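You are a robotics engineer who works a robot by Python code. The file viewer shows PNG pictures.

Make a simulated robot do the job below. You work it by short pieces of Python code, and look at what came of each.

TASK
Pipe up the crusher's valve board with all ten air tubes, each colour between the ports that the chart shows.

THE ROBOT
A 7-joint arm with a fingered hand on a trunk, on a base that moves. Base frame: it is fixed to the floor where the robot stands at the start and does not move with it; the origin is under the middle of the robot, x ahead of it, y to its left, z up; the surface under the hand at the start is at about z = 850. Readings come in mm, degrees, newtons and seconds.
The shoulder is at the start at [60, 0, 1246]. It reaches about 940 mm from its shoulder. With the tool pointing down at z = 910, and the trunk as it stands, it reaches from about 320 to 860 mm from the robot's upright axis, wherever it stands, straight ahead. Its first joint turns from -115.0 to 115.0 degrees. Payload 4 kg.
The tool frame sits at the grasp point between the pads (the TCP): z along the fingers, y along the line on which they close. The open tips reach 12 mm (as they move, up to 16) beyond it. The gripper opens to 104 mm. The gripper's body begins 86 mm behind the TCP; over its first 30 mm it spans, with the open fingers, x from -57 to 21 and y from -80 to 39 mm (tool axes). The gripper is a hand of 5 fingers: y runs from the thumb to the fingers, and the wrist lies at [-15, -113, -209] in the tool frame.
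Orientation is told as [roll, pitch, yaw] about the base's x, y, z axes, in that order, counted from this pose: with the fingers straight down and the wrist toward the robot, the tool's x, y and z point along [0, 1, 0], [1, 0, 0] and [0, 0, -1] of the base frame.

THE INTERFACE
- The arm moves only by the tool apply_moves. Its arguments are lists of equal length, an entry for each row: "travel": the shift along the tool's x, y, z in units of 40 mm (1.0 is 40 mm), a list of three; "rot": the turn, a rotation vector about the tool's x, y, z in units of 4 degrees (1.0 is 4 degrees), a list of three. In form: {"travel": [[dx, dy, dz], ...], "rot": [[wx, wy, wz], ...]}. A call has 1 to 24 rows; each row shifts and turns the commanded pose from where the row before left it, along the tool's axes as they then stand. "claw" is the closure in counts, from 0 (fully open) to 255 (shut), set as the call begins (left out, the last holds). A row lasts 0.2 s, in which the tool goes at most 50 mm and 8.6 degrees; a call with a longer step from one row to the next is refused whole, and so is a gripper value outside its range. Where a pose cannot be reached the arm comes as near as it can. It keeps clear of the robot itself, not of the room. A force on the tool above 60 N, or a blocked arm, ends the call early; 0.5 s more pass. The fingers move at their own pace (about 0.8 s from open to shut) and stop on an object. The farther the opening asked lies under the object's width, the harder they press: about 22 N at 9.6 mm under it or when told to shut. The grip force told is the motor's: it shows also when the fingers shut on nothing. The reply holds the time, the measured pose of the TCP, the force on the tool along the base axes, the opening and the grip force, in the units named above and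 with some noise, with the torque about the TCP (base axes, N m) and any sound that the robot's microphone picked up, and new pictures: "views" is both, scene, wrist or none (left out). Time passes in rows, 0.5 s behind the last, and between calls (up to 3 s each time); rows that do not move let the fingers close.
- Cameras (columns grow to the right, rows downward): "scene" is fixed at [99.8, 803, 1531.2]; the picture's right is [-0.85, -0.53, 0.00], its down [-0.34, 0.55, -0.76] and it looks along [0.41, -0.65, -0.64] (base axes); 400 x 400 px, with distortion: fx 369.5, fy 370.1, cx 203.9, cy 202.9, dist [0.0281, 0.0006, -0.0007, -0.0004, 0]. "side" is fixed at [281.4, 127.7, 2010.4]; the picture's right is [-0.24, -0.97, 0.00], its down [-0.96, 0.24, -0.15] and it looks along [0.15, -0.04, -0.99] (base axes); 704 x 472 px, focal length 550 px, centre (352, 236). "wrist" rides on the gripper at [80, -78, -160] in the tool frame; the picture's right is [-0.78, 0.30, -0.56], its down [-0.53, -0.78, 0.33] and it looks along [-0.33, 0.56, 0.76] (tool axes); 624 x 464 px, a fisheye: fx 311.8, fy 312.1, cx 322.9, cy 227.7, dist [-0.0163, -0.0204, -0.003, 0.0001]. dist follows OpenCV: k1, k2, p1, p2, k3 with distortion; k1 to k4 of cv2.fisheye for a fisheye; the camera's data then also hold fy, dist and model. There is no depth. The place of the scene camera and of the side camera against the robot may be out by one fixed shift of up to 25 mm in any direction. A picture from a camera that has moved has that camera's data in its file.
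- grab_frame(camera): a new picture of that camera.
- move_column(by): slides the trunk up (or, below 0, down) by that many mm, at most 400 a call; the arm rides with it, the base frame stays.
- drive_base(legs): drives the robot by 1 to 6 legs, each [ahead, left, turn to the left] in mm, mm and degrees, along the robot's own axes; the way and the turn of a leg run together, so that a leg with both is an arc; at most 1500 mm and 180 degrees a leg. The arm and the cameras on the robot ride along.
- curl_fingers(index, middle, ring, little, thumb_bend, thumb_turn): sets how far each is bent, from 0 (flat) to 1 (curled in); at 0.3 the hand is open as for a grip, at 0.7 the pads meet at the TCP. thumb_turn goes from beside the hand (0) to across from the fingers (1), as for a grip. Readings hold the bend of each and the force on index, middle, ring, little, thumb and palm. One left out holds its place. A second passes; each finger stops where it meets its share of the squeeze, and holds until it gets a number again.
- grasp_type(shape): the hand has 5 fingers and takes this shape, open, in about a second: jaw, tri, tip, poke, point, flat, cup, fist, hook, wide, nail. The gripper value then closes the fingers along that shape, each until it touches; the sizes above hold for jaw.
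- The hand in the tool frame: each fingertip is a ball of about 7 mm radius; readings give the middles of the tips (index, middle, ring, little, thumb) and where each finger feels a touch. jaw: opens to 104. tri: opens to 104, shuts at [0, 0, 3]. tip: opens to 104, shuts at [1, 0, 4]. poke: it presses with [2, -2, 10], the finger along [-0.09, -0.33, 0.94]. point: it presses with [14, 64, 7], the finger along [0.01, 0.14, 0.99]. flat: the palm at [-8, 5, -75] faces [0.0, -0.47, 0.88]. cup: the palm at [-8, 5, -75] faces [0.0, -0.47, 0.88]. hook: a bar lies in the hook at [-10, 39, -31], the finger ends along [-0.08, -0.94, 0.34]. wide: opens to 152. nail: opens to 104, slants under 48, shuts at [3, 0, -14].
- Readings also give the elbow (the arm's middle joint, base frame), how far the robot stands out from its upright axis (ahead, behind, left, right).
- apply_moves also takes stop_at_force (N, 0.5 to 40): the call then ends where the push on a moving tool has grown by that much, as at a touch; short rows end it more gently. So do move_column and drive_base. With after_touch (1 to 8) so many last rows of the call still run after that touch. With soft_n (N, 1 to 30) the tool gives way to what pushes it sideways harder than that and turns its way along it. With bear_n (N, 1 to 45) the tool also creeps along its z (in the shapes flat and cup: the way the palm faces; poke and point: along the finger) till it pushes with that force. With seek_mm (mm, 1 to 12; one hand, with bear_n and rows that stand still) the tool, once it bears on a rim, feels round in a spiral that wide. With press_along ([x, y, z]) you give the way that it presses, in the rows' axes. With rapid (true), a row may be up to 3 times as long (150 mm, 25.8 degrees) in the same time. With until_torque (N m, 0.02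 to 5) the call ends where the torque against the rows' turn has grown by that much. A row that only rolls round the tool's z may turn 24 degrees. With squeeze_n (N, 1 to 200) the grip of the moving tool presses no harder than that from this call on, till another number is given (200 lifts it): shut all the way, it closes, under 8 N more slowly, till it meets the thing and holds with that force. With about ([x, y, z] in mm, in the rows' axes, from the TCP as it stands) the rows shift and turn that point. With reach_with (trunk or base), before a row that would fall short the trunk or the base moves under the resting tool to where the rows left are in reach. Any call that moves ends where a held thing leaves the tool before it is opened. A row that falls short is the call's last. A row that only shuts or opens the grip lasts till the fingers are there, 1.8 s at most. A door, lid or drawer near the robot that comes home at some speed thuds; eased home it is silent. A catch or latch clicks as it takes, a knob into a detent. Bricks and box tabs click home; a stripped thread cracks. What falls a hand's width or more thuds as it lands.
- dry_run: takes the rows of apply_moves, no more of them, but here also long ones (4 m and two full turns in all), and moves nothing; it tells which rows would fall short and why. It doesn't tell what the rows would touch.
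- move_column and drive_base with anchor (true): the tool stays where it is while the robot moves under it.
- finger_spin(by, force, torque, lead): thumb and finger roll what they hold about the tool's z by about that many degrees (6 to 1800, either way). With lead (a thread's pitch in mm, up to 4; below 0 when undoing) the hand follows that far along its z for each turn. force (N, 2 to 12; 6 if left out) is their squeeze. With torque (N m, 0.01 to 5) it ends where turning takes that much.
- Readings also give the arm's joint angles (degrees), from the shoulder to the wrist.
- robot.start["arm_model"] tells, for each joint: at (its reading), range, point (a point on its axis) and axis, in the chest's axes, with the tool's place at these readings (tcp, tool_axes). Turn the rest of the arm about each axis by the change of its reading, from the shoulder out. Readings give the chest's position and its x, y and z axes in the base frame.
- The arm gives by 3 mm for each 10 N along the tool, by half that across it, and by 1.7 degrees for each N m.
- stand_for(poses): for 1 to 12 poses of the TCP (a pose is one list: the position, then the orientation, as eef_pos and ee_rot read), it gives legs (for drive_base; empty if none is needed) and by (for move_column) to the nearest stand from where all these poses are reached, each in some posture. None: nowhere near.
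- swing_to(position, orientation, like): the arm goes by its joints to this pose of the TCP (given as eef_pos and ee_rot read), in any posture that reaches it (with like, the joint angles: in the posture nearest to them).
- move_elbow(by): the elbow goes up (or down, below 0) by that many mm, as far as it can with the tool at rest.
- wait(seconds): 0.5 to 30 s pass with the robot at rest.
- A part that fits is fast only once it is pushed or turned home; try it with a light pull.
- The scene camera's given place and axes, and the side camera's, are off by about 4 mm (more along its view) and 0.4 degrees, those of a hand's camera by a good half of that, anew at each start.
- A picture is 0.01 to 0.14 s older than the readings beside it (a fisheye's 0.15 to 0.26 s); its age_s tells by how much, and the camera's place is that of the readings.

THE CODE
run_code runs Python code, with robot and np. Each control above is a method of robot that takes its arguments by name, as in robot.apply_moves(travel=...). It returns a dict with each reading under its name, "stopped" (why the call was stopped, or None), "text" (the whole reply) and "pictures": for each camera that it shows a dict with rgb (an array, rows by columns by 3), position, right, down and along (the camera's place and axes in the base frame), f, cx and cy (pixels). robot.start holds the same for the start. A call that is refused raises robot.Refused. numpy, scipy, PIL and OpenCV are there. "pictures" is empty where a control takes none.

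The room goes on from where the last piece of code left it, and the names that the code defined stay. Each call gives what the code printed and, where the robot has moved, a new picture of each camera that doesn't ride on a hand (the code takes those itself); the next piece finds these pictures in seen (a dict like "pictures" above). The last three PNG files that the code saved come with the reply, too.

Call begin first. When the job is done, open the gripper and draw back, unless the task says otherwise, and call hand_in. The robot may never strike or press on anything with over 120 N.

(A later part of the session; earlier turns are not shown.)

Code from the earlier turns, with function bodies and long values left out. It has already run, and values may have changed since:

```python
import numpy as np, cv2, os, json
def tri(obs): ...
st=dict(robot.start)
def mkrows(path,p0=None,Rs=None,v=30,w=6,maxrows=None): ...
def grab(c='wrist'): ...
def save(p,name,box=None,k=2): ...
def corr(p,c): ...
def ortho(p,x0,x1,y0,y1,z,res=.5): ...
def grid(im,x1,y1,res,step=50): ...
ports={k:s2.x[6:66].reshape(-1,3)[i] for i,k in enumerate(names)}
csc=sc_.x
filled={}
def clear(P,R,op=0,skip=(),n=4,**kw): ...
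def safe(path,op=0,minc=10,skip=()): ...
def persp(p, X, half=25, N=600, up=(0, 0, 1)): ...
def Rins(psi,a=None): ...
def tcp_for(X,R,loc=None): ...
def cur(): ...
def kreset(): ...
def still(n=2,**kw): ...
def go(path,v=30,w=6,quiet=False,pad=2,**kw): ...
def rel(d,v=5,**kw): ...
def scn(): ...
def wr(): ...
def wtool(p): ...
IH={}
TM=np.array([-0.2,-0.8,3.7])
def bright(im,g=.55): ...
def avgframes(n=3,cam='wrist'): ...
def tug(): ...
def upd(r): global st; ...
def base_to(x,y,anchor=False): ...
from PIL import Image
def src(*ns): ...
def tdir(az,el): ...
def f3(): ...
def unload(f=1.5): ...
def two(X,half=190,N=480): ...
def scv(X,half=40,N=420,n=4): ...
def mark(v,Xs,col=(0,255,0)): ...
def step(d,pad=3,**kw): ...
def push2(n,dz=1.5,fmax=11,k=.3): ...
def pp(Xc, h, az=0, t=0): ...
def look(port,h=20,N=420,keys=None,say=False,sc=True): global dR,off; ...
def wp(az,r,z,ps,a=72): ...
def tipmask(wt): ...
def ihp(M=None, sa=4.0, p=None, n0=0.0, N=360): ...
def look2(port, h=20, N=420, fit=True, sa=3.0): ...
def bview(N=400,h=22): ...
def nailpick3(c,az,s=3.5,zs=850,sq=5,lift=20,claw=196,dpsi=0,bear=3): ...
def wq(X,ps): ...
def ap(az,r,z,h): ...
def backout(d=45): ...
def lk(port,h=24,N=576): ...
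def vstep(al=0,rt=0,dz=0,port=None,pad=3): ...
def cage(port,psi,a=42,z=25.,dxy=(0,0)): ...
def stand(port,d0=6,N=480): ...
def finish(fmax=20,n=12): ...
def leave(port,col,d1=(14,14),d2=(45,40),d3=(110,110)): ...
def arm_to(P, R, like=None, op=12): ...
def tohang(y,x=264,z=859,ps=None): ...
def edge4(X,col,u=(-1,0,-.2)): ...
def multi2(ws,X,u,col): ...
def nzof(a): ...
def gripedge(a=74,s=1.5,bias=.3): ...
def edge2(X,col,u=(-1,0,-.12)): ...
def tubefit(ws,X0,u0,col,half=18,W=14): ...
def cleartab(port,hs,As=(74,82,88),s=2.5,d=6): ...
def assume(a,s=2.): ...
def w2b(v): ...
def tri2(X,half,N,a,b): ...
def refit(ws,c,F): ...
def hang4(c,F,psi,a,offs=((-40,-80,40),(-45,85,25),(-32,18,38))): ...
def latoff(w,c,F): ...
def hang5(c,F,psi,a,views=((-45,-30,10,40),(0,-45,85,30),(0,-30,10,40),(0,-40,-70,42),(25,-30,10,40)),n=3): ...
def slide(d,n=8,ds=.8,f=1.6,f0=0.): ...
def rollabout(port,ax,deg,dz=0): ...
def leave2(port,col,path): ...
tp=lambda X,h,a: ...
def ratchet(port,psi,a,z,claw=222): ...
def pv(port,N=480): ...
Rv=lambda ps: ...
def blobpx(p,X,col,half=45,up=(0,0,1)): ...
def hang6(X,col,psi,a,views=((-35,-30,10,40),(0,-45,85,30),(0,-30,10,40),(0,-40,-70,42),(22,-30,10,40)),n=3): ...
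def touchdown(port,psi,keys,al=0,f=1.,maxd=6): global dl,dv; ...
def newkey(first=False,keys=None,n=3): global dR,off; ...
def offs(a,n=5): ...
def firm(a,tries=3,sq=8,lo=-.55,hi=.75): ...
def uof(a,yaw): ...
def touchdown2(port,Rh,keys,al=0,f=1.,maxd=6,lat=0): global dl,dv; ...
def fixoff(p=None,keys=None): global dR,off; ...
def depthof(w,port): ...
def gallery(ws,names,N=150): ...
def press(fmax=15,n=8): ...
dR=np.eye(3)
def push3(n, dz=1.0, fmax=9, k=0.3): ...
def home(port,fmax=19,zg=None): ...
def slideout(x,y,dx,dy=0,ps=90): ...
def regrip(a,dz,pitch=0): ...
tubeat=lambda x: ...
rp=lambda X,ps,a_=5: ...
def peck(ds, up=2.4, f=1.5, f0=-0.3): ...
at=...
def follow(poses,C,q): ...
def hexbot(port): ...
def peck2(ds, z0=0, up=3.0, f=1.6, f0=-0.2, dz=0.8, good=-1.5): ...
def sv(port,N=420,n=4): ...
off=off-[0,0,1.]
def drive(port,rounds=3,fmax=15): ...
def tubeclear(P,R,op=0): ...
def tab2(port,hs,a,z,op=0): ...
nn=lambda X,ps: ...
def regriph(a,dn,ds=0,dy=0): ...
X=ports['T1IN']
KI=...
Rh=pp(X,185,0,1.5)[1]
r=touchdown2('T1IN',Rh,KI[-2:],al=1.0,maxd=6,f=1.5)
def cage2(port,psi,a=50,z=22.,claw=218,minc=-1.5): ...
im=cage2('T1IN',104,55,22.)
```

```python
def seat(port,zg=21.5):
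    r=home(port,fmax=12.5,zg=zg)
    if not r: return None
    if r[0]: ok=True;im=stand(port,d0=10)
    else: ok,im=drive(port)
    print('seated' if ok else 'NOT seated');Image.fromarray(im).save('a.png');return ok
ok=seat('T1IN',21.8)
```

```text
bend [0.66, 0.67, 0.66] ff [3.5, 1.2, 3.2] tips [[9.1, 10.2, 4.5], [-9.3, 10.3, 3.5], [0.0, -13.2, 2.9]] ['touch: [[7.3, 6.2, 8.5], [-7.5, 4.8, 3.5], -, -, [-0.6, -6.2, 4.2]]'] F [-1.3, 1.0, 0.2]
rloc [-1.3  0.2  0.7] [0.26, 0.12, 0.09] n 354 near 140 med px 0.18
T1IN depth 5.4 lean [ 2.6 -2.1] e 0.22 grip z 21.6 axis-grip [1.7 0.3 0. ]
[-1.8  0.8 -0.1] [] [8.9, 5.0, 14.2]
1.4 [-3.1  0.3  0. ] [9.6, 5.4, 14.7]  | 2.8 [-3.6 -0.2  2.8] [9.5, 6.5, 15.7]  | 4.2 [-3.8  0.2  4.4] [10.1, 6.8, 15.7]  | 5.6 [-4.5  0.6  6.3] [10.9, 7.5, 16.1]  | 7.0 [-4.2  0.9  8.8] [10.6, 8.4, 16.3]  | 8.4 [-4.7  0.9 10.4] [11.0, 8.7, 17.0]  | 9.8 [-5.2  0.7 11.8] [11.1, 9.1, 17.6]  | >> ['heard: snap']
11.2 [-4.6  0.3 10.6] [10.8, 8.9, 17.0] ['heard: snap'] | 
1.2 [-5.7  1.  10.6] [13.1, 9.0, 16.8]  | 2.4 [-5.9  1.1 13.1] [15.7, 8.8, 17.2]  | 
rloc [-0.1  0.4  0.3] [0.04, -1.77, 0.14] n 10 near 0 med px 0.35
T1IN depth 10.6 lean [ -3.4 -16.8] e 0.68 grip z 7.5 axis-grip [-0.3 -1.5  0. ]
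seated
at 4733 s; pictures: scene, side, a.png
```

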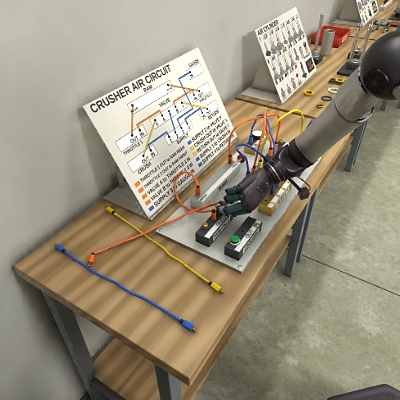

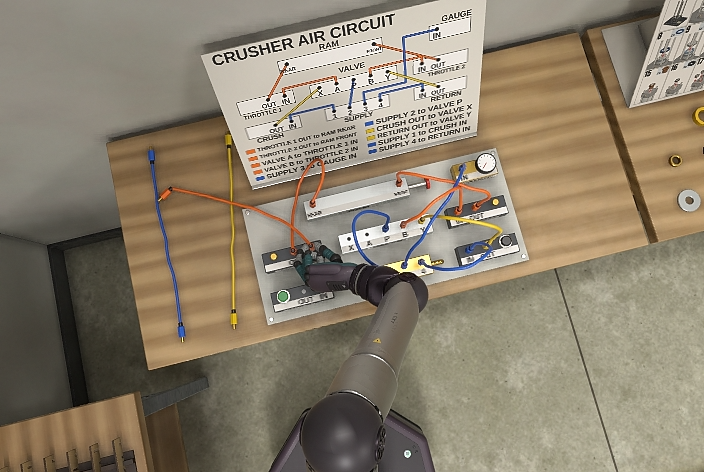

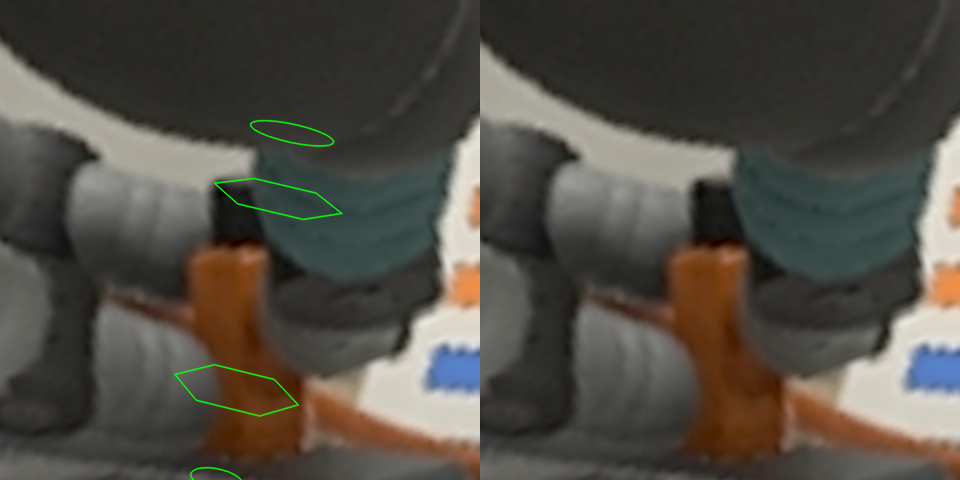

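```python
off=np.array([-1.2,.3,.7]);dR=np.eye(3)
tug();still(3,claw=222);still(3,claw=214);IH['held']=False
p_,R_=cur();n=R_[:,2]*[1,1,0];n/=np.linalg.norm(n);path=[(p_-n*d[0]+[0,0,d[1]],R_) for d in ((14,10),(45,30),(100,75))]
if safe(path,op=5,minc=-1): go(path,v=9,quiet=True,stop_at_force=4)
filled['T1IN']='o';still(2,claw=205)
w=fixoff(keys=KI[:2]);Image.fromarray(gallery([w],['T1IN','T1OUT','REAR'],200)).save('a.png');save(bright(w['rgb'],.8),'b.png',k=1.3)
```

```text
pull [8.7, 4.8, 0.9, 0.2, 0.1, 0.3, -1.2, -2.7] []
rloc [-0.4  1.   0.7] [0.29, -0.05, 0.08] n 350 near 173 med px 0.14
at 4748 s; pictures: scene, side, a.png, b.png
```

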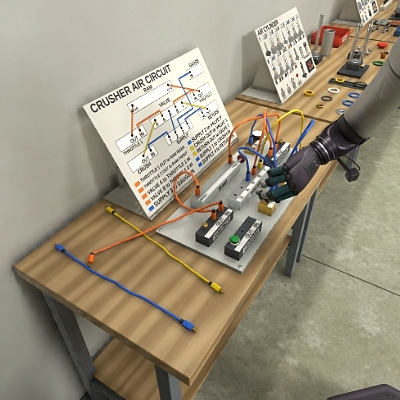

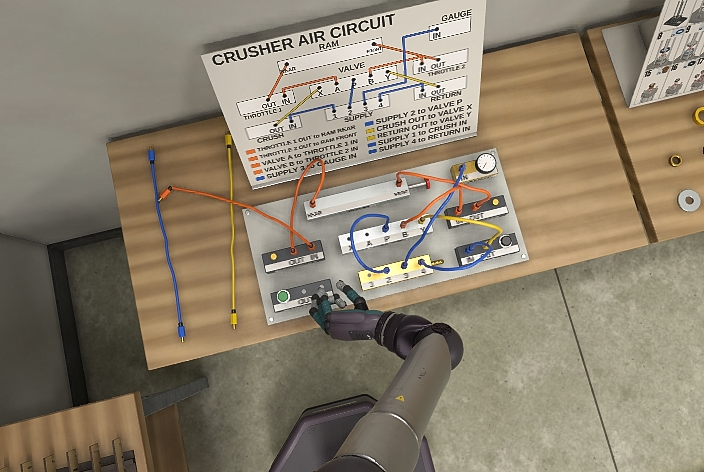

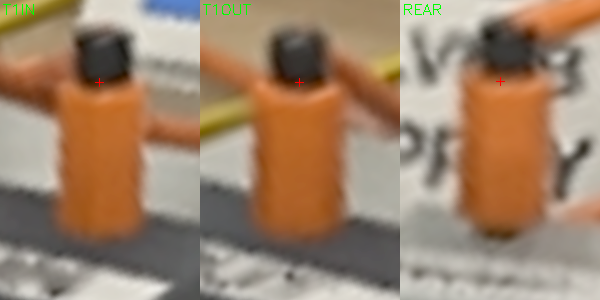

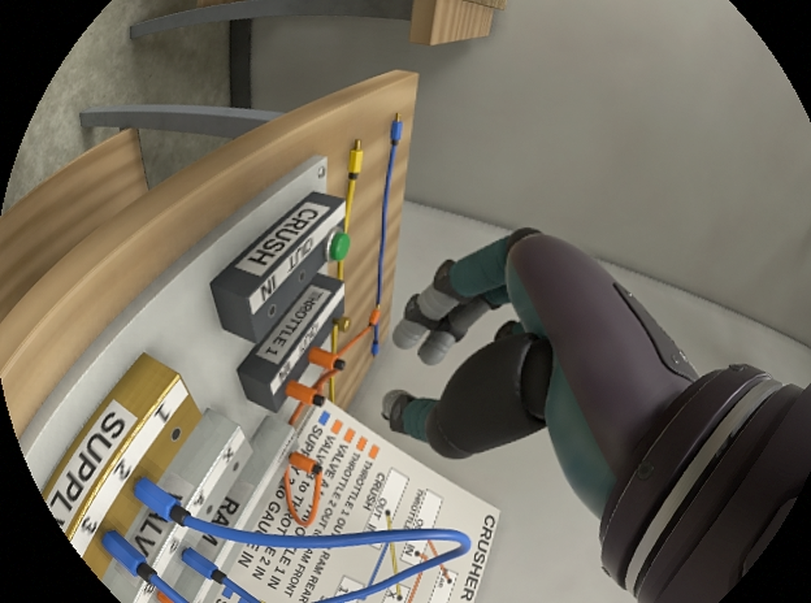

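```python
path=[(np.array([380,260,1030.]),Rins(110,30))]
if safe(path,op=10,minc=10): go(path,v=30,quiet=True)
upd(robot.move_column(by=50,anchor=True));kreset();base_to(-110,270,anchor=True)
R=Rins(138,5);path=[(np.array([490,320,990.]),R)]
if safe(path,op=10,minc=10): go(path,v=30,quiet=True);still(2);wa=wr()
path=[(np.array([520,290,940.]),R)]
if safe(path,op=10,minc=10): go(path,v=20,quiet=True);still(2);wb=wr()
for X0 in ([510,262,893],[527,290,880]): A_,u_=tubefit([wa,wb,scn()],X0,tdir(58,-22),'o',half=12,W=16)
Image.fromarray(bright(mark(persp(wb,A_,90,500),[A_,A_+u_*30,A_-u_*30]),.8)).save('a.png')
```

```text
base [-112.3, 271.8, 0.2] [379.1, 261.0, 1031.1]
tube [508.2 274.2 916.3] az 94.0 el 21.3 n 9 rms 4.06 dia 5.0
tube [528.1 284.6 870.2] az 65.6 el -25.7 n 2 rms 0.01 dia 6.6
at 4759 s; pictures: scene, side, a.png
```

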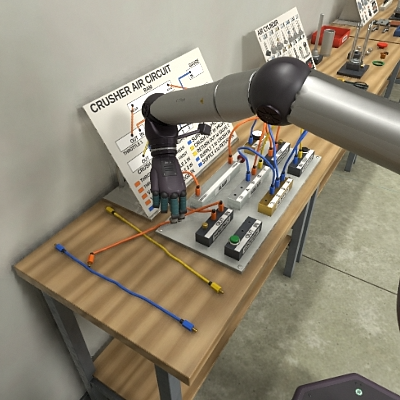

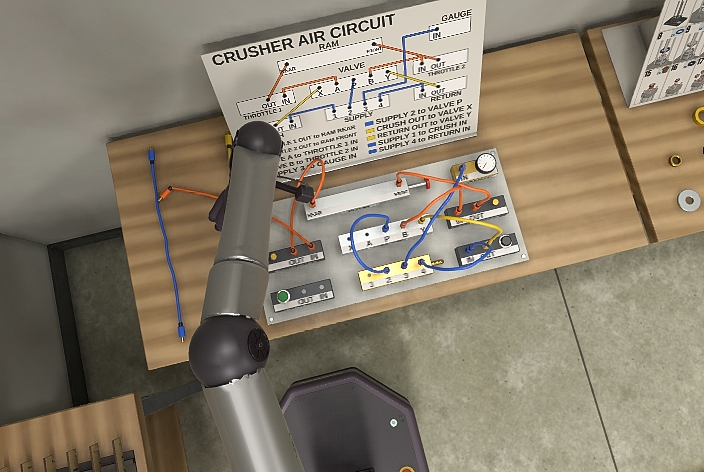

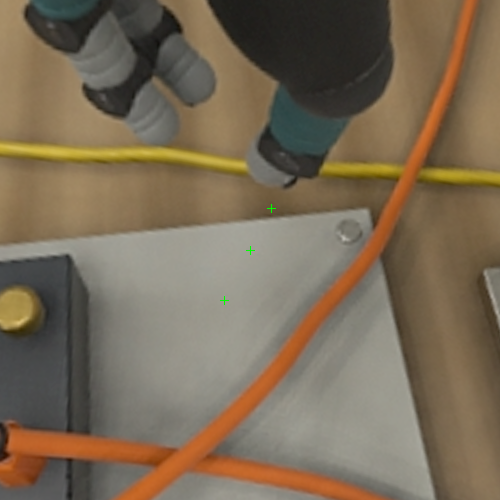

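```python
Image.fromarray(np.hstack([bright(grid(ortho(w_,430,680,150,460,875,.5),680,460,.5),.8) for w_ in (wa,wb)])).save('a.png')
for X0,az in (([520,236,890],40),([540,252,877],42),([600,312,868],55)): A_,u_=tubefit([wa,wb,scn()],X0,tdir(az,-20),'o',half=10,W=18)
```

```text
tube [525.3 228.4 887.9] az 45.2 el -19.5 n 18 rms 0.10 dia 6.2
tube [541.6 248.1 873.2] az 51.1 el -22.3 n 21 rms 0.80 dia 6.6
tube [594.9 314.3 865. ] az 58.0 el -10.2 n 18 rms 0.18 dia 6.9
at 4759 s; pictures: a.png
```

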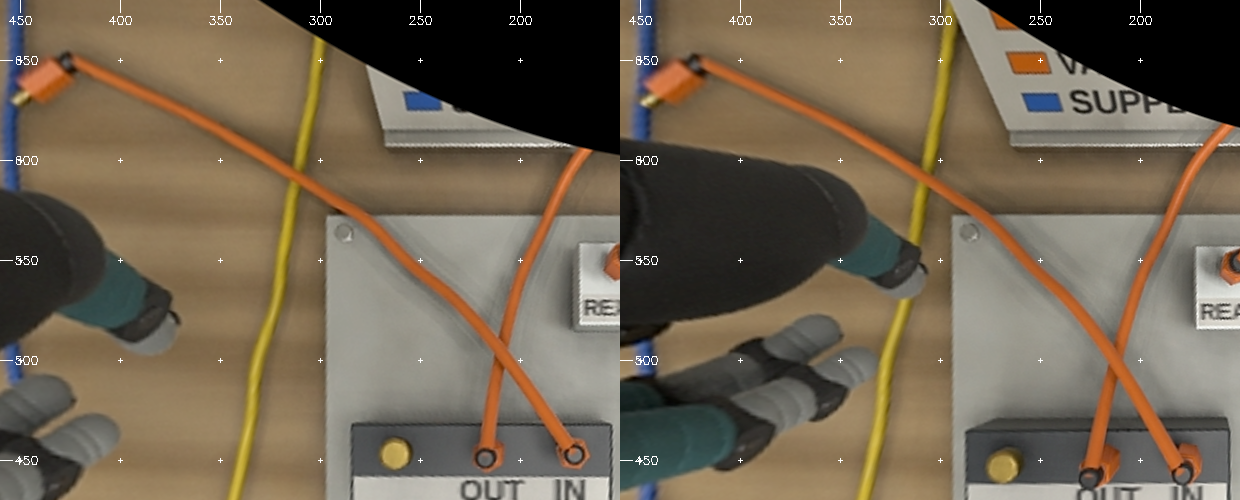

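```python
root=ports['T1IN'];Xr=np.array([534,239.,869]);path=[rp(Xr+[0,0,45],134,2),rp(Xr,134,2)]
if safe(path,op=8,minc=1):
    go(path[:1],v=15,quiet=True,claw=210);go(path[1:],v=6,quiet=True,stop_at_force=2);still(6,claw=251,squeeze_n=9)
    path=[rp(at(45,125,910),134,2),rp(at(58,195,990),138,2),rp(at(65,205,1030),140,2)]
    if safe(path,op=0,minc=4): go(path,v=14,quiet=True,stop_at_force=4)
    save(bright(wr()['rgb'],.8),'a.png',k=1.3)
```

```text
t 4763.2 pos [533.8, 237.7, 874.9] rot [-2.0, -0.1, 134.2] F [0.1, 0.7, 1.0] T [0.02, 0.01, 0.06] w 17.7 ff [0.0, 0.0, 0.0, 0.1, 0.6, 0.1] stop stopped in row 10: the force on the tool changed by as much as was asked; the commanded pose now lies on the row's line, as far along as the tool got ['mean force: [0.38, -0.67, 2.17]', 'touch: [-, -, -, -, [3.2, -20.0, 12.3]]', "joints allow a turn about the tool's z of: [300.0, -10.0]", "stopped in row 10: the force on the tool changed by as much as was asked; the commanded pose now lies on the row's line, as far along as the tool got"]
t 4768.3 pos [538.4, 252.3, 897.6] rot [-2.2, -0.2, 134.2] F [-2.9, -1.3, 0.6] T [0.05, -0.01, 0.02] w 0.0 ff [0.0, 0.0, 0.1, 0.0, 0.0, 0.0] stop stopped in row 3: the force on the tool changed by as much as was asked; the commanded pose now lies on the row's line, as far along as the tool got ["joints allow a turn about the tool's z of: [300.0, -10.0]", "stopped in row 3: the force on the tool changed by as much as was asked; the commanded pose now lies on the row's line, as far along as the tool got"]
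at 4768 s; pictures: scene, side, a.png
```

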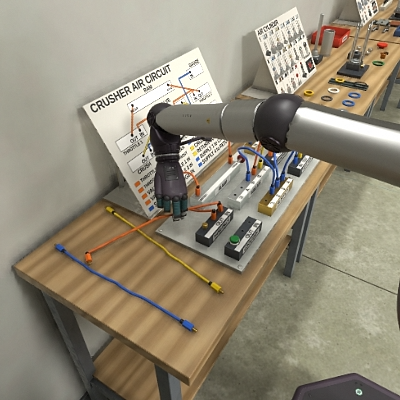

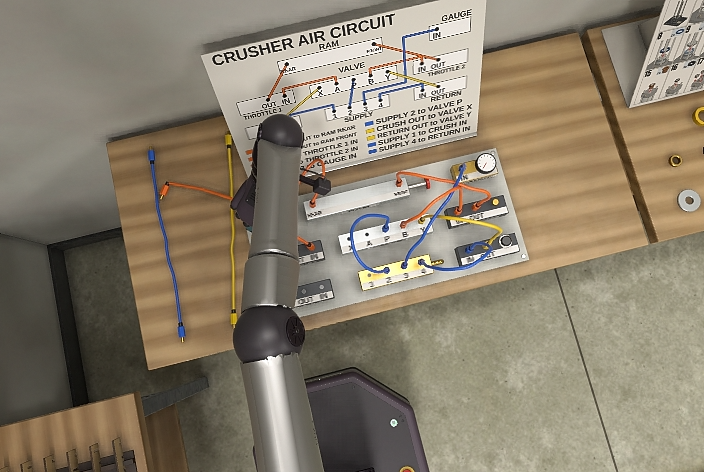

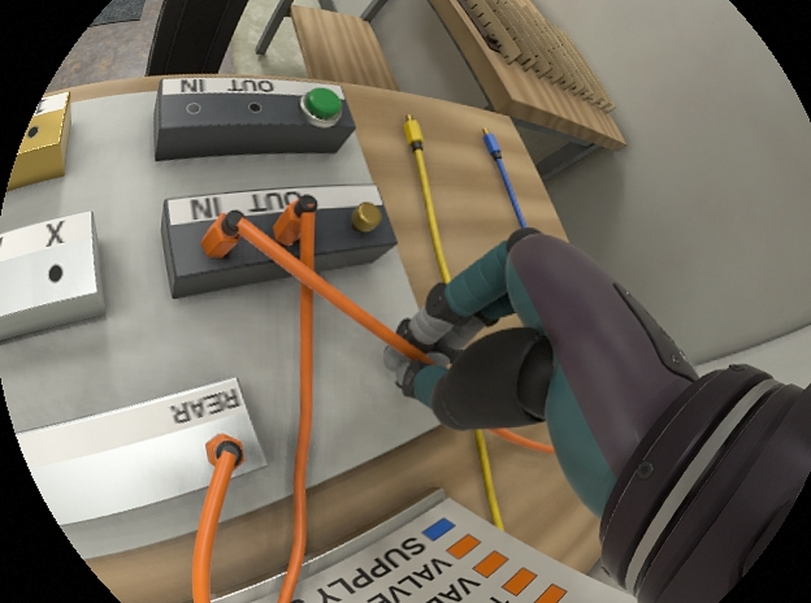

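```python
step([-3,-2,0]);f3();still(6,claw=246,squeeze_n=9);f3();print(st['gripper_width'])
save(bright(persp(wtool(grab()),[0,0,-5],40,500,up=(-1,0,0))['rgb'],.8),'a.png',k=1)
```

```text
bend [0.7, 0.71, 0.7] ff [0.0, 0.0, 0.1] tips [[8.7, 2.8, 3.8], [-8.7, 4.1, 3.5], [-0.3, -0.5, 1.2]] [] F [-0.5, -1.1, -0.4]
bend [0.68, 0.68, 0.69] ff [0.0, 0.1, 0.0] tips [[7.7, 9.7, 4.6], [-9.1, 9.1, 3.8], [0.4, -9.7, 3.0]] [] F [0.3, -0.7, 0.3]
2.9
at 4771 s; pictures: scene, side, a.png
```

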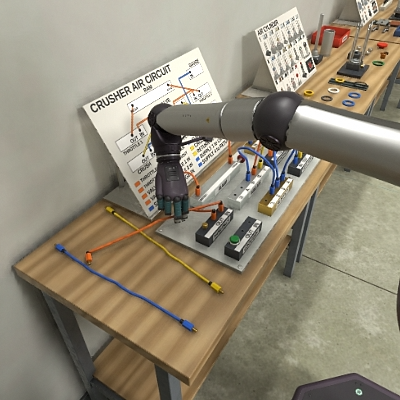

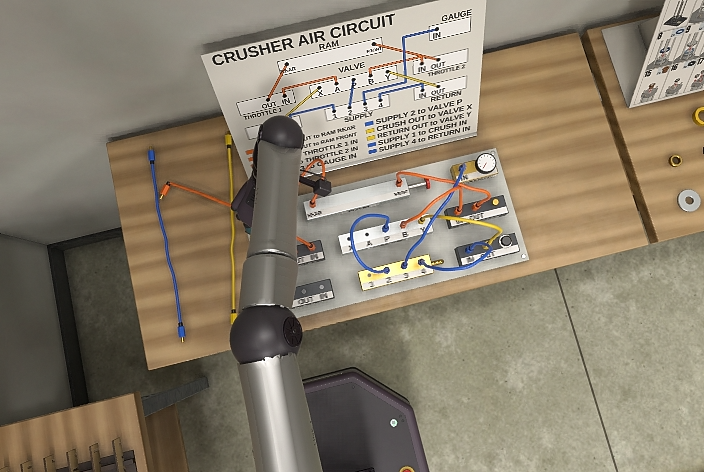

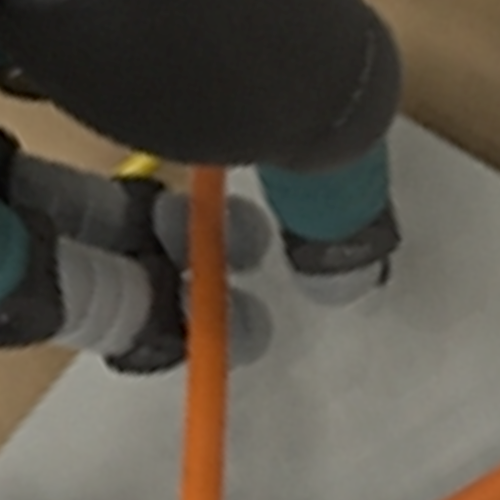

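```python
still(4,claw=249);f3()
path=[rp(at(47,130,930),136,2),rp(at(58,190,1000),140,2),rp(at(68,198,1035),146,2),rp(at(95,200,1040),168,2),rp(at(122,200,1020),195,2)]
if safe(path,op=0,minc=4): go(path,v=14,w=5,quiet=True,stop_at_force=4);still(2)
save(bright(wr()['rgb'],.8),'a.png',k=1.3);f3();print(st['joint angles'])
```

```text
bend [0.68, 0.69, 0.69] ff [0.0, 0.1, 0.1] tips [[8.1, 7.9, 4.1], [-9.5, 8.1, 3.5], [-0.1, -9.1, 2.6]] [] F [0.0, 0.1, -0.3]
t 4777.1 pos [551.1, 310.6, 975.5] rot [-1.9, 0.2, 138.4] F [-0.9, -0.3, -0.3] T [0.0, -0.03, 0.0] w 1.6 ff [0.0, 0.1, 0.0, 0.0, 0.0, 0.1] stop stopped in row 9: the force on the tool changed by as much as was asked; the commanded pose now lies on the row's line, as far along as the tool got ["joints allow a turn about the tool's z of: [140.0, 0.0]", "stopped in row 9: the force on the tool changed by as much as was asked; the commanded pose now lies on the row's line, as far along as the tool got"]
bend [0.7, 0.69, 0.68] ff [0.0, 0.0, 0.1] tips [[8.3, 8.7, 3.2], [-8.7, 7.4, 3.0], [0.3, -8.8, 2.1]] [] F [-0.4, -0.3, 0.3]
[-1.7, 86.0, -29.3, 17.0, -127.6, -108.5, 36.1]
at 4779 s; pictures: scene, side, a.png
```

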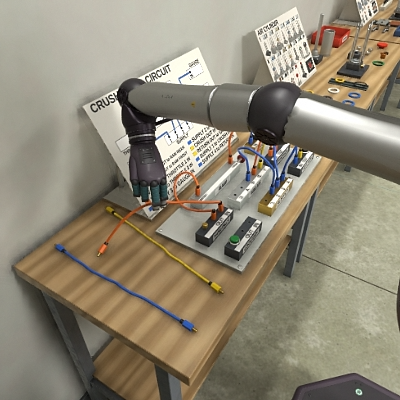

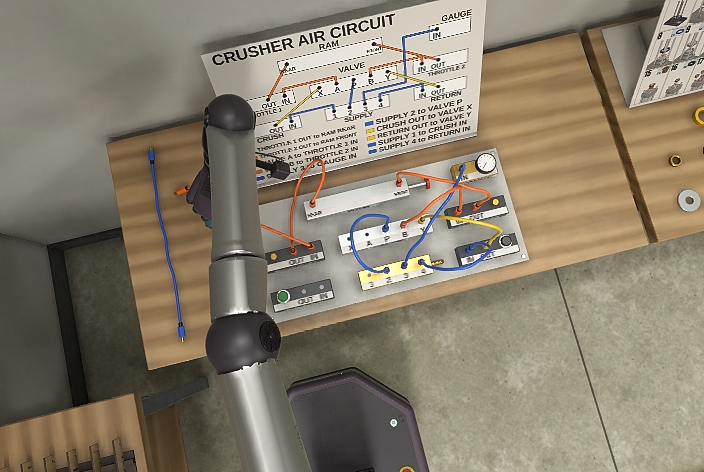

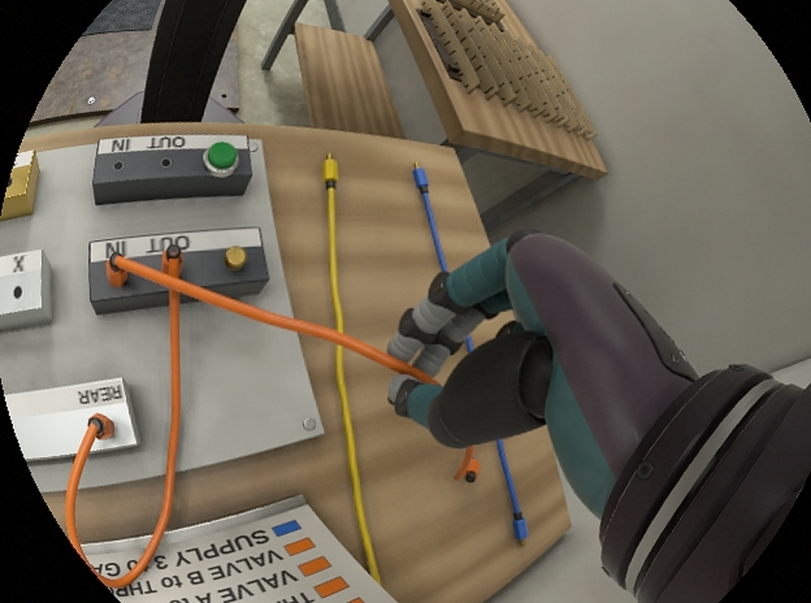

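```python
path=[rp(at(70,185,1030),144,4),rp(at(95,195,1040),165,3),rp(at(122,198,1020),195,2)]
if safe(path,op=0,minc=4): go(path,v=14,w=5,quiet=True,stop_at_force=5);still(2)
save(bright(wr()['rgb'],.8),'a.png',k=1.3);f3();print(st['joint angles'])
```

```text
bend [0.69, 0.69, 0.69] ff [0.0, 0.1, 0.1] tips [[9.0, 7.8, 4.2], [-7.7, 8.4, 4.4], [0.0, -8.9, 2.7]] [] F [-0.1, 0.1, -0.2]
[-38.5, 55.0, -41.8, 84.5, -154.3, -90.4, -25.6]
at 4794 s; pictures: scene, side, a.png
```

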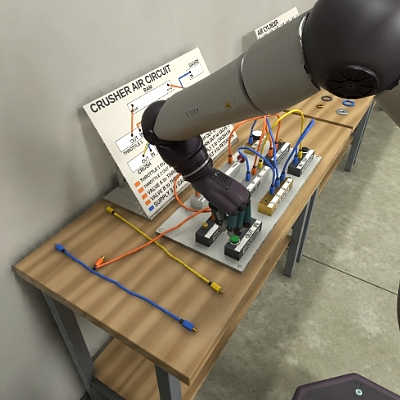

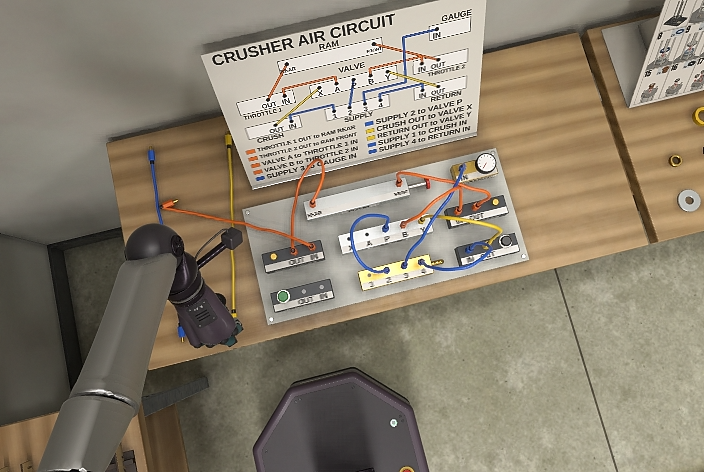

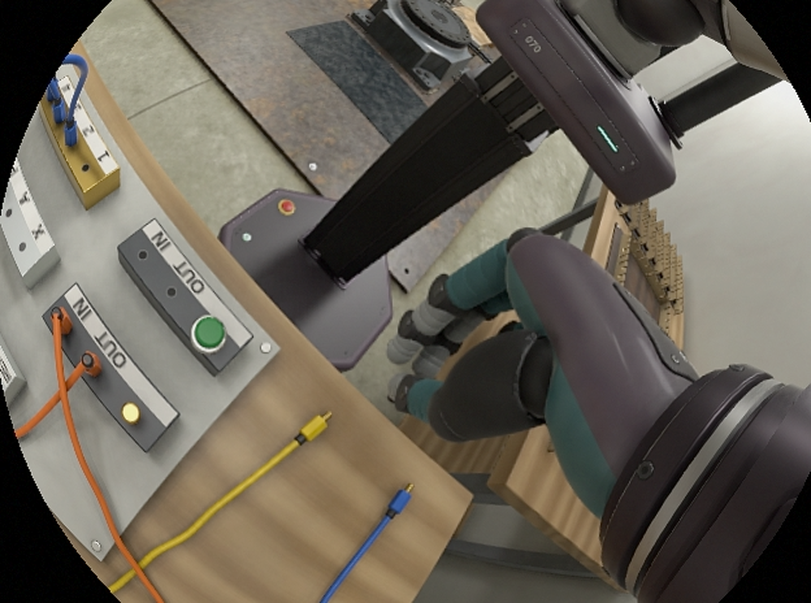

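```python
still(2,claw=210);base_to(-60,280,anchor=True)
path=[rp([450,370,1000],165,5),rp([540,370,950],145,8)]
if safe(path,op=10,minc=10): go(path,v=30,w=8,quiet=True);still(2);wa=wr()
path=[rp([575,350,915],145,8)]
if safe(path,op=10,minc=10): go(path,v=20,quiet=True);still(2);wb=wr()
Image.fromarray(np.hstack([bright(grid(ortho(w_,430,680,150,480,865,.5),680,480,.5),.8) for w_ in (wa,wb)])).save('a.png');print(st['joint angles'])
```

```text
base [-60.2, 280.2, 0.2] [347.4, 343.8, 1022.8]
[-10.6, 84.0, -37.0, 36.9, -119.6, -99.2, 17.2]
at 4801 s; pictures: scene, side, a.png
```

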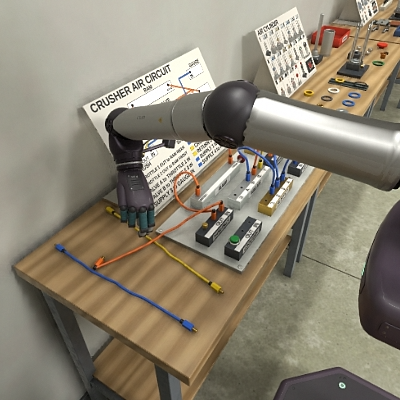

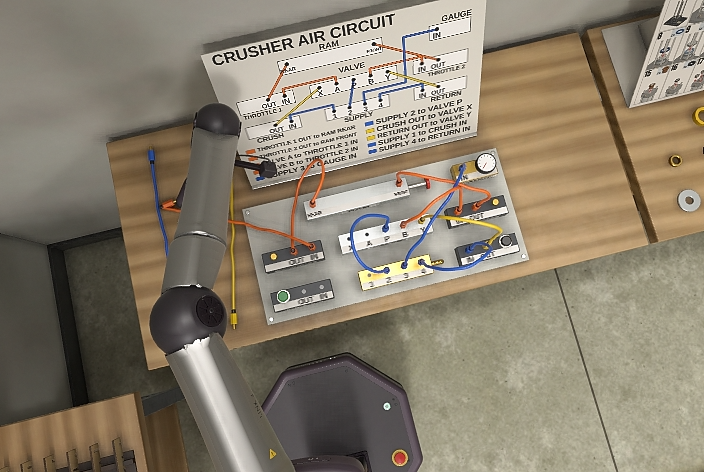

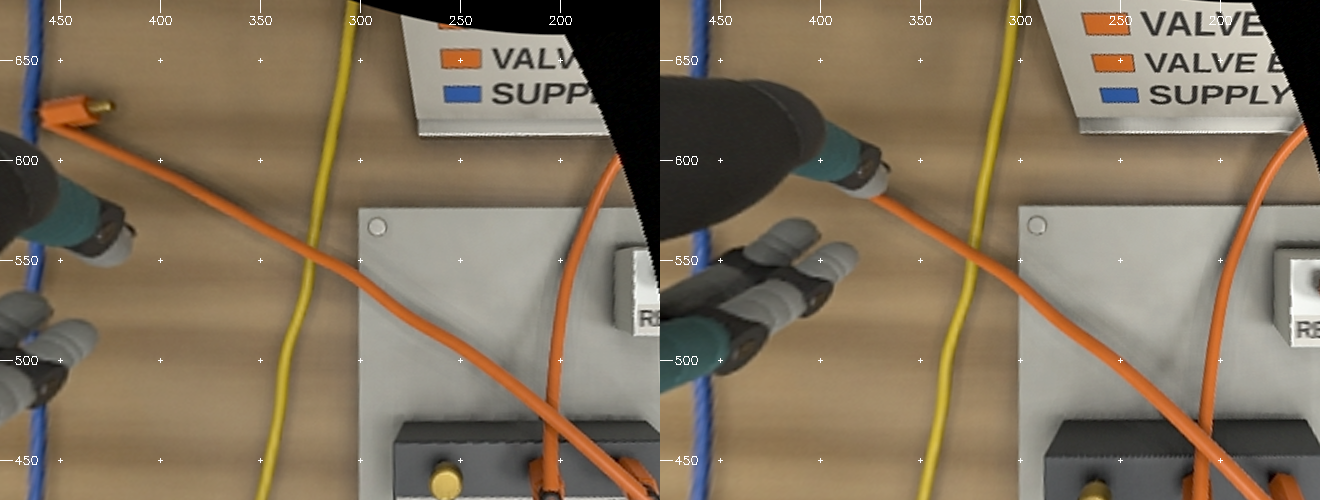

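```python
s1=corr(avgframes(3,'scene'),csc)
for X0,az in (([574,355,862],62),([562,336,864],60),([520,275,874],55)): A_,u_=tubefit([wa,wb,s1],X0,tdir(az,-8),'o',half=10,W=12)
```

```text
tube [570.  356.6 858.4] az 60.4 el -6.6 n 18 rms 0.06 dia 6.4
tube [559.9 336.9 862.5] az 63.3 el -12.4 n 18 rms 0.11 dia 6.2
tube [523.8 273.7 881.9] az 59.7 el -15.3 n 22 rms 0.15 dia 6.4
at 4801 s; pictures: none, as the robot has not moved
```

```python
Xr=np.array([562,341.,857]);path=[rp(Xr+[0,0,30],150,2),rp(Xr,150,2)]
if safe(path,op=6,minc=-1):
    go(path[:1],v=15,quiet=True,claw=216);go([rp(Xr-[0,0,2],150,2)],v=4,quiet=True,stop_at_force=2);print((cur()[0]+cur()[1]@TM));step([0,0,.5]);still(6,claw=252,squeeze_n=9);f3()
    path=[rp(at(58,190,905),150,3),rp(at(62,178,985),152,4),rp(at(75,160,1030),160,4)]
    if safe(path,op=0,minc=4): go(path,v=14,quiet=True,stop_at_force=5)
    save(bright(wr()['rgb'],.8),'a.png',k=1.3)
```

```text
t 4805.1 pos [562.9, 341.4, 862.9] rot [-2.0, 0.0, 149.9] F [0.3, -0.2, 0.7] T [-0.02, -0.01, 0.04] w 15.8 ff [0.0, 0.0, 0.1, 0.1, 0.1, 0.1] stop stopped in row 10: the force on the tool changed by as much as was asked; the commanded pose now lies on the row's line, as far along as the tool got ["joints allow a turn about the tool's z of: [320.0, -200.0]", "stopped in row 10: the force on the tool changed by as much as was asked; the commanded pose now lies on the row's line, as far along as the tool got"]
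[563.8 341.3 859.2]
bend [0.69, 0.69, 0.7] ff [0.0, 0.1, 0.0] tips [[9.3, 2.2, 3.5], [-8.3, 5.8, 6.1], [1.0, -10.4, 5.0]] [] F [0.2, 0.6, 0.3]
at 4816 s; pictures: scene, side, a.png
```

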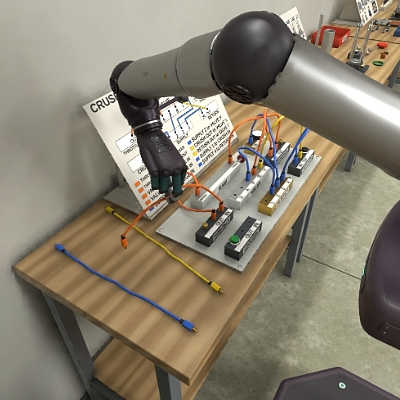

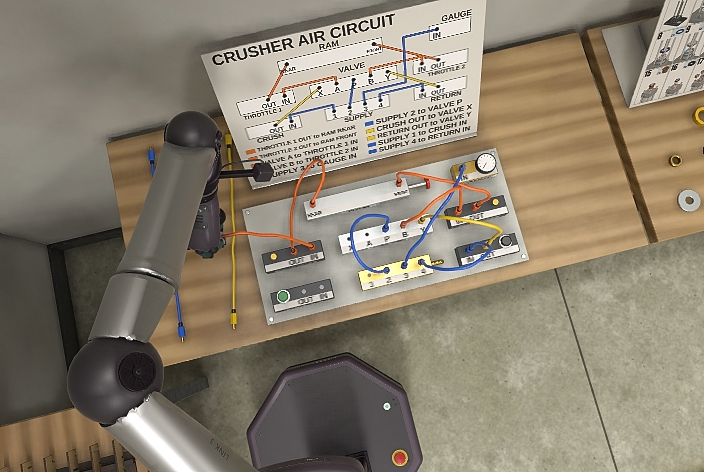

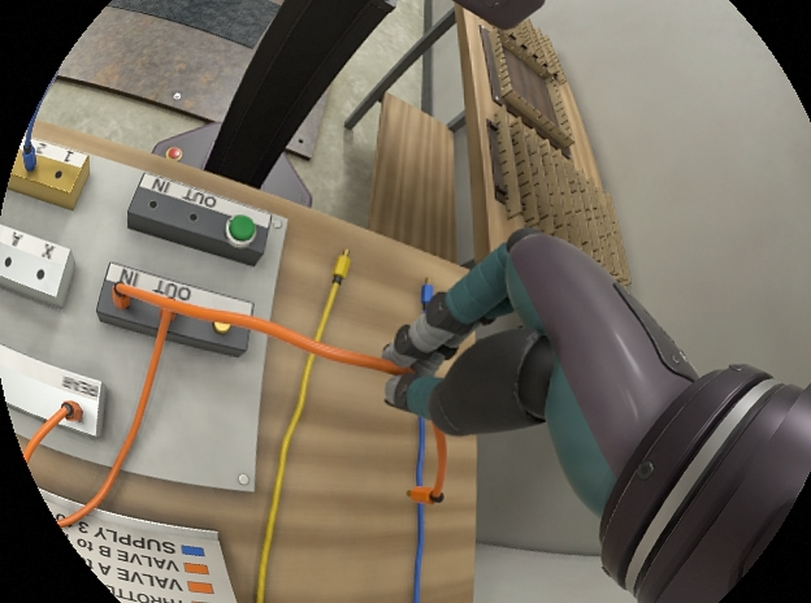

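```python
path=[rp(at(100,160,1030),185,3),rp(at(127,165,1020),212,2)]
if safe(path,op=0,minc=4):
    go(path,v=14,w=5,quiet=True,stop_at_force=5);im0=bright(two([330,350,920],190,450),.8)
    path=[rp(at(130,192,950),216,2),rp(at(129,200,900),216,2)]
    if safe(path,op=0,minc=4): go(path,v=10,w=5,quiet=True,stop_at_force=5);still(2)
    Image.fromarray(np.vstack([im0,bright(two([330,350,920],190,450),.8)])).save('a.png')
save(bright(wr()['rgb'],.8),'b.png',k=1.3)
```

```text
at 4831 s; pictures: scene, side, a.png, b.png
```

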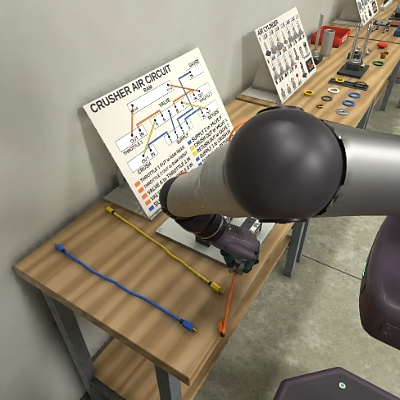

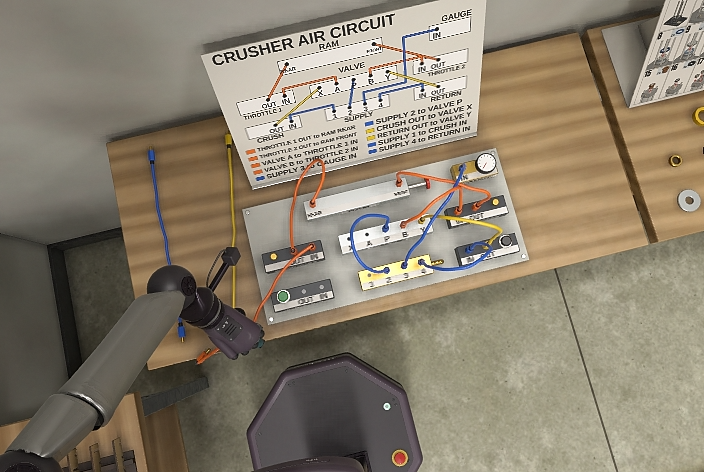

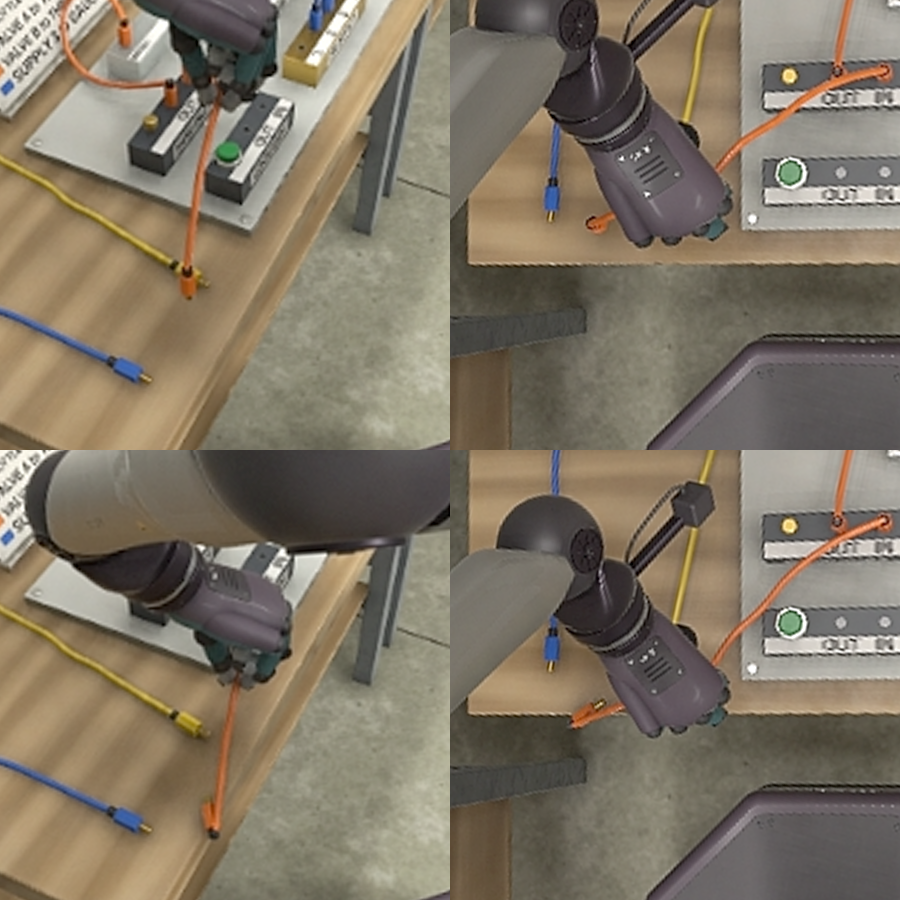

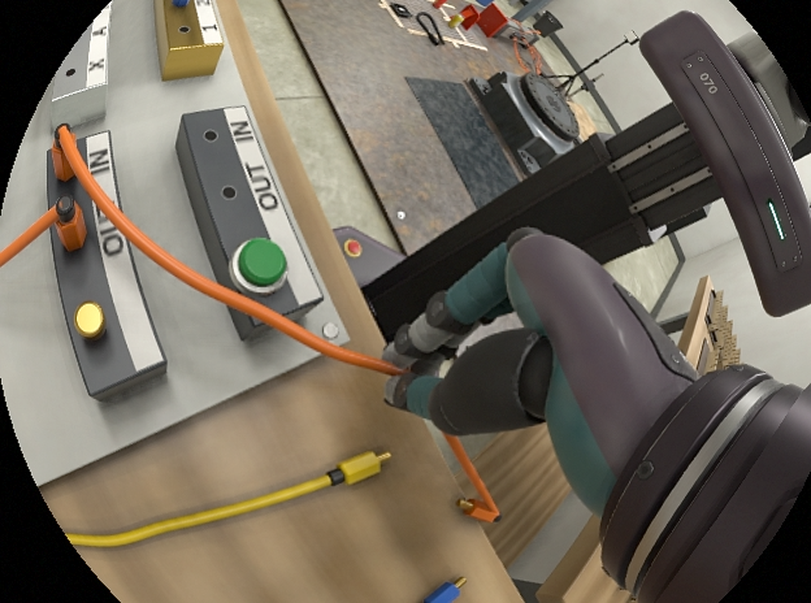

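```python
path=[rp(at(131,202,905),242,2),rp(at(130,203,885),236,2)]
if safe(path,op=0,minc=4):
    go(path,v=10,w=5,quiet=True,stop_at_force=5);still(3);im0=bright(two([300,380,850],140,450),.8)
    still(6,claw=205,squeeze_n=14);rel([0,0,70],v=12,quiet=True);still(3)
    path=[rp([330,360,1020],170,2),rp([300,390,1020],100,10)]
    if safe(path,op=10,minc=10): go(path,v=25,w=8,quiet=True);still(2)
    wa=wr();Image.fromarray(np.vstack([im0,np.hstack([bright(persp(wa,[270,400,810],120,450)['rgb'],.8),bright(scv([270,400,810],120,450)['rgb'],.8)])])).save('a.png')
```

```text
at 4844 s; pictures: scene, side, a.png
```

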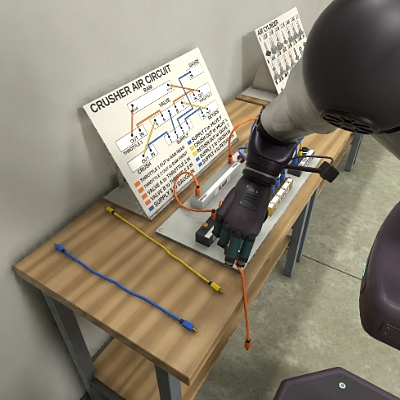

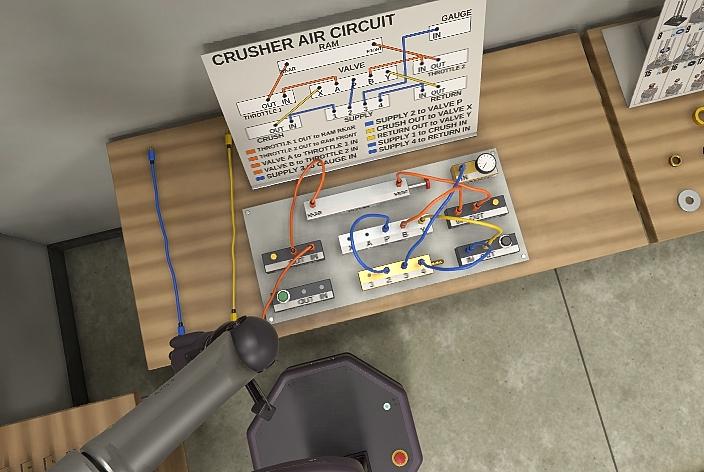

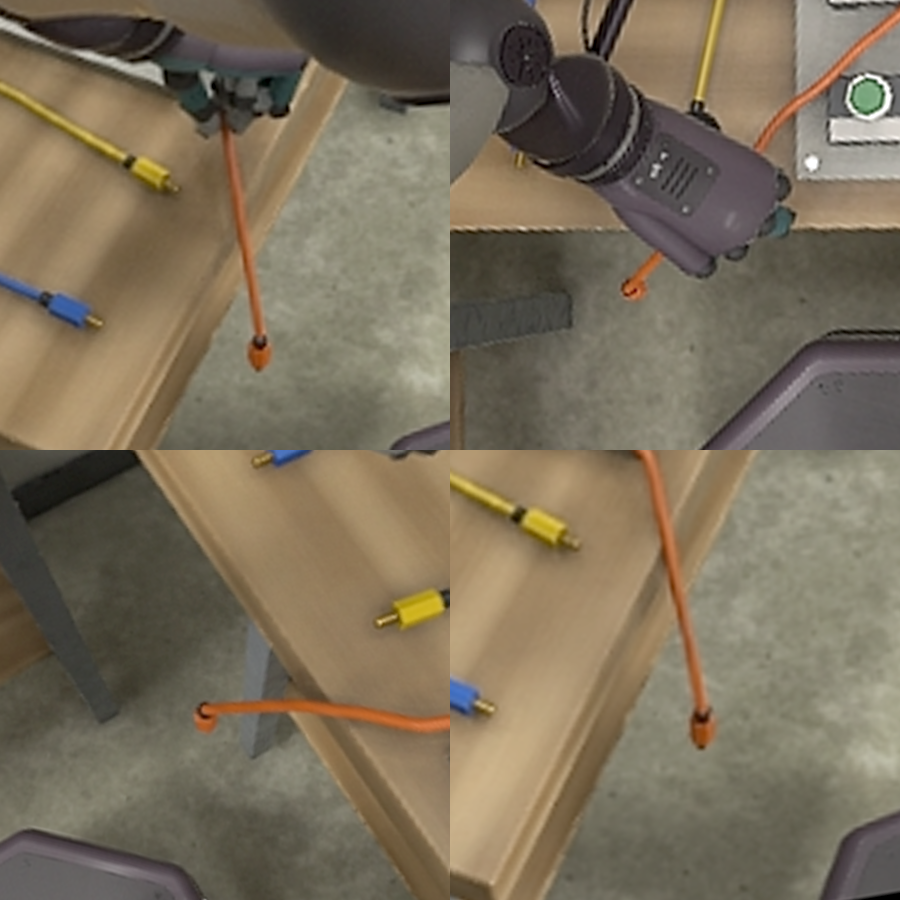

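```python
Xh=tri([(persp(wa,[270,400,810],120,450),[206,270]),(scv([270,400,810],120,450),[252,281])])
print(Xh)
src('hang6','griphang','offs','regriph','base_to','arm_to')
```

```text
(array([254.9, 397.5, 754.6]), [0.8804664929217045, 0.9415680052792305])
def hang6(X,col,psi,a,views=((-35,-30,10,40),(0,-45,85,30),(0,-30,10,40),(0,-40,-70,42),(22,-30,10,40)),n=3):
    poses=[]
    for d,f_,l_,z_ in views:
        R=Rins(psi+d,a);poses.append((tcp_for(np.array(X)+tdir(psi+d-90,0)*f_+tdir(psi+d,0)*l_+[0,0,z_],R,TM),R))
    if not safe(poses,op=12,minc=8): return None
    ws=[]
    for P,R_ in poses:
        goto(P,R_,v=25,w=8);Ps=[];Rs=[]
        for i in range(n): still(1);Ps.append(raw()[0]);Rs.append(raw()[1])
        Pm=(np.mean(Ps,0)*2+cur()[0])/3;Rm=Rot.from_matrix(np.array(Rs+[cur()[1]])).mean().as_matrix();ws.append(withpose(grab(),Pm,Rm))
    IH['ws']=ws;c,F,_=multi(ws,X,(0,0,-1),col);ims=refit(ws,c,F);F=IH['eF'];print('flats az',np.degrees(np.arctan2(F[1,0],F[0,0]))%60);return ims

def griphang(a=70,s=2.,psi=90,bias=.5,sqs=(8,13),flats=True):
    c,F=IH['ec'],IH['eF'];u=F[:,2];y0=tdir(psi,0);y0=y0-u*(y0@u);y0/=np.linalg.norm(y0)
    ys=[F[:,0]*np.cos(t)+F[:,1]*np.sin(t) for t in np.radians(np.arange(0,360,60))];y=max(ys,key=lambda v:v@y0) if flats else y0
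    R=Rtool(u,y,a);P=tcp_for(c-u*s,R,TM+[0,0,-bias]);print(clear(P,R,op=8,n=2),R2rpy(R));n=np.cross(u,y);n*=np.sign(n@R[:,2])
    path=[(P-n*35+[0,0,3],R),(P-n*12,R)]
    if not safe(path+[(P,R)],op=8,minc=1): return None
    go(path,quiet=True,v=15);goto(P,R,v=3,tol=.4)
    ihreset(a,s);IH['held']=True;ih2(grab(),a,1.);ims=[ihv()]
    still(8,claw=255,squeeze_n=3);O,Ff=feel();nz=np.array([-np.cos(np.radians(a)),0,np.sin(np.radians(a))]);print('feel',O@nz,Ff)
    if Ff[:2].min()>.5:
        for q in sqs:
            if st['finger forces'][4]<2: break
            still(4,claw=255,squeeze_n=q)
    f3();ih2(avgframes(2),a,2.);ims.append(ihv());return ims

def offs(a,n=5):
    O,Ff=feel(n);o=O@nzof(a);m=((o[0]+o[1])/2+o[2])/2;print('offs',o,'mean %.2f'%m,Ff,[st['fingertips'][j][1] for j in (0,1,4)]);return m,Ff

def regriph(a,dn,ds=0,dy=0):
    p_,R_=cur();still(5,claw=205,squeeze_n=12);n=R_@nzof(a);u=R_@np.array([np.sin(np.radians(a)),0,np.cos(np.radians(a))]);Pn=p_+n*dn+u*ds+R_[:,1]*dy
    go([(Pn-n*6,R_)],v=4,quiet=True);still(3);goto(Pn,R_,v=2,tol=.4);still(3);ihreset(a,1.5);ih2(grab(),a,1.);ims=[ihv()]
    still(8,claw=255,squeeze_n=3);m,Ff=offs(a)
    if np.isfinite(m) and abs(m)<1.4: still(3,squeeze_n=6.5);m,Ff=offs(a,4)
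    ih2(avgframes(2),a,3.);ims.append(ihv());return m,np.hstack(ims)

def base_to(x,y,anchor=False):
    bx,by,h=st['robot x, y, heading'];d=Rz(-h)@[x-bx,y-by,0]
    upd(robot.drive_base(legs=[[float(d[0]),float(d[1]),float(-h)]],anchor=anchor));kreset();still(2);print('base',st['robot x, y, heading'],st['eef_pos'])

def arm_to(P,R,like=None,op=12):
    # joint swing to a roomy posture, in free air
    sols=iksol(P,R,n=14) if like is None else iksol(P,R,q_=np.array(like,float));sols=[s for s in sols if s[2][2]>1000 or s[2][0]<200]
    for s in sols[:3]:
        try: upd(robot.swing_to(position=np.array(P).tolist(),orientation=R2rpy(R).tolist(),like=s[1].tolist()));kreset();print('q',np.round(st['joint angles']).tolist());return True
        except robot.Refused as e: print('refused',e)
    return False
at 4844 s; pictures: none, as the robot has not moved
```

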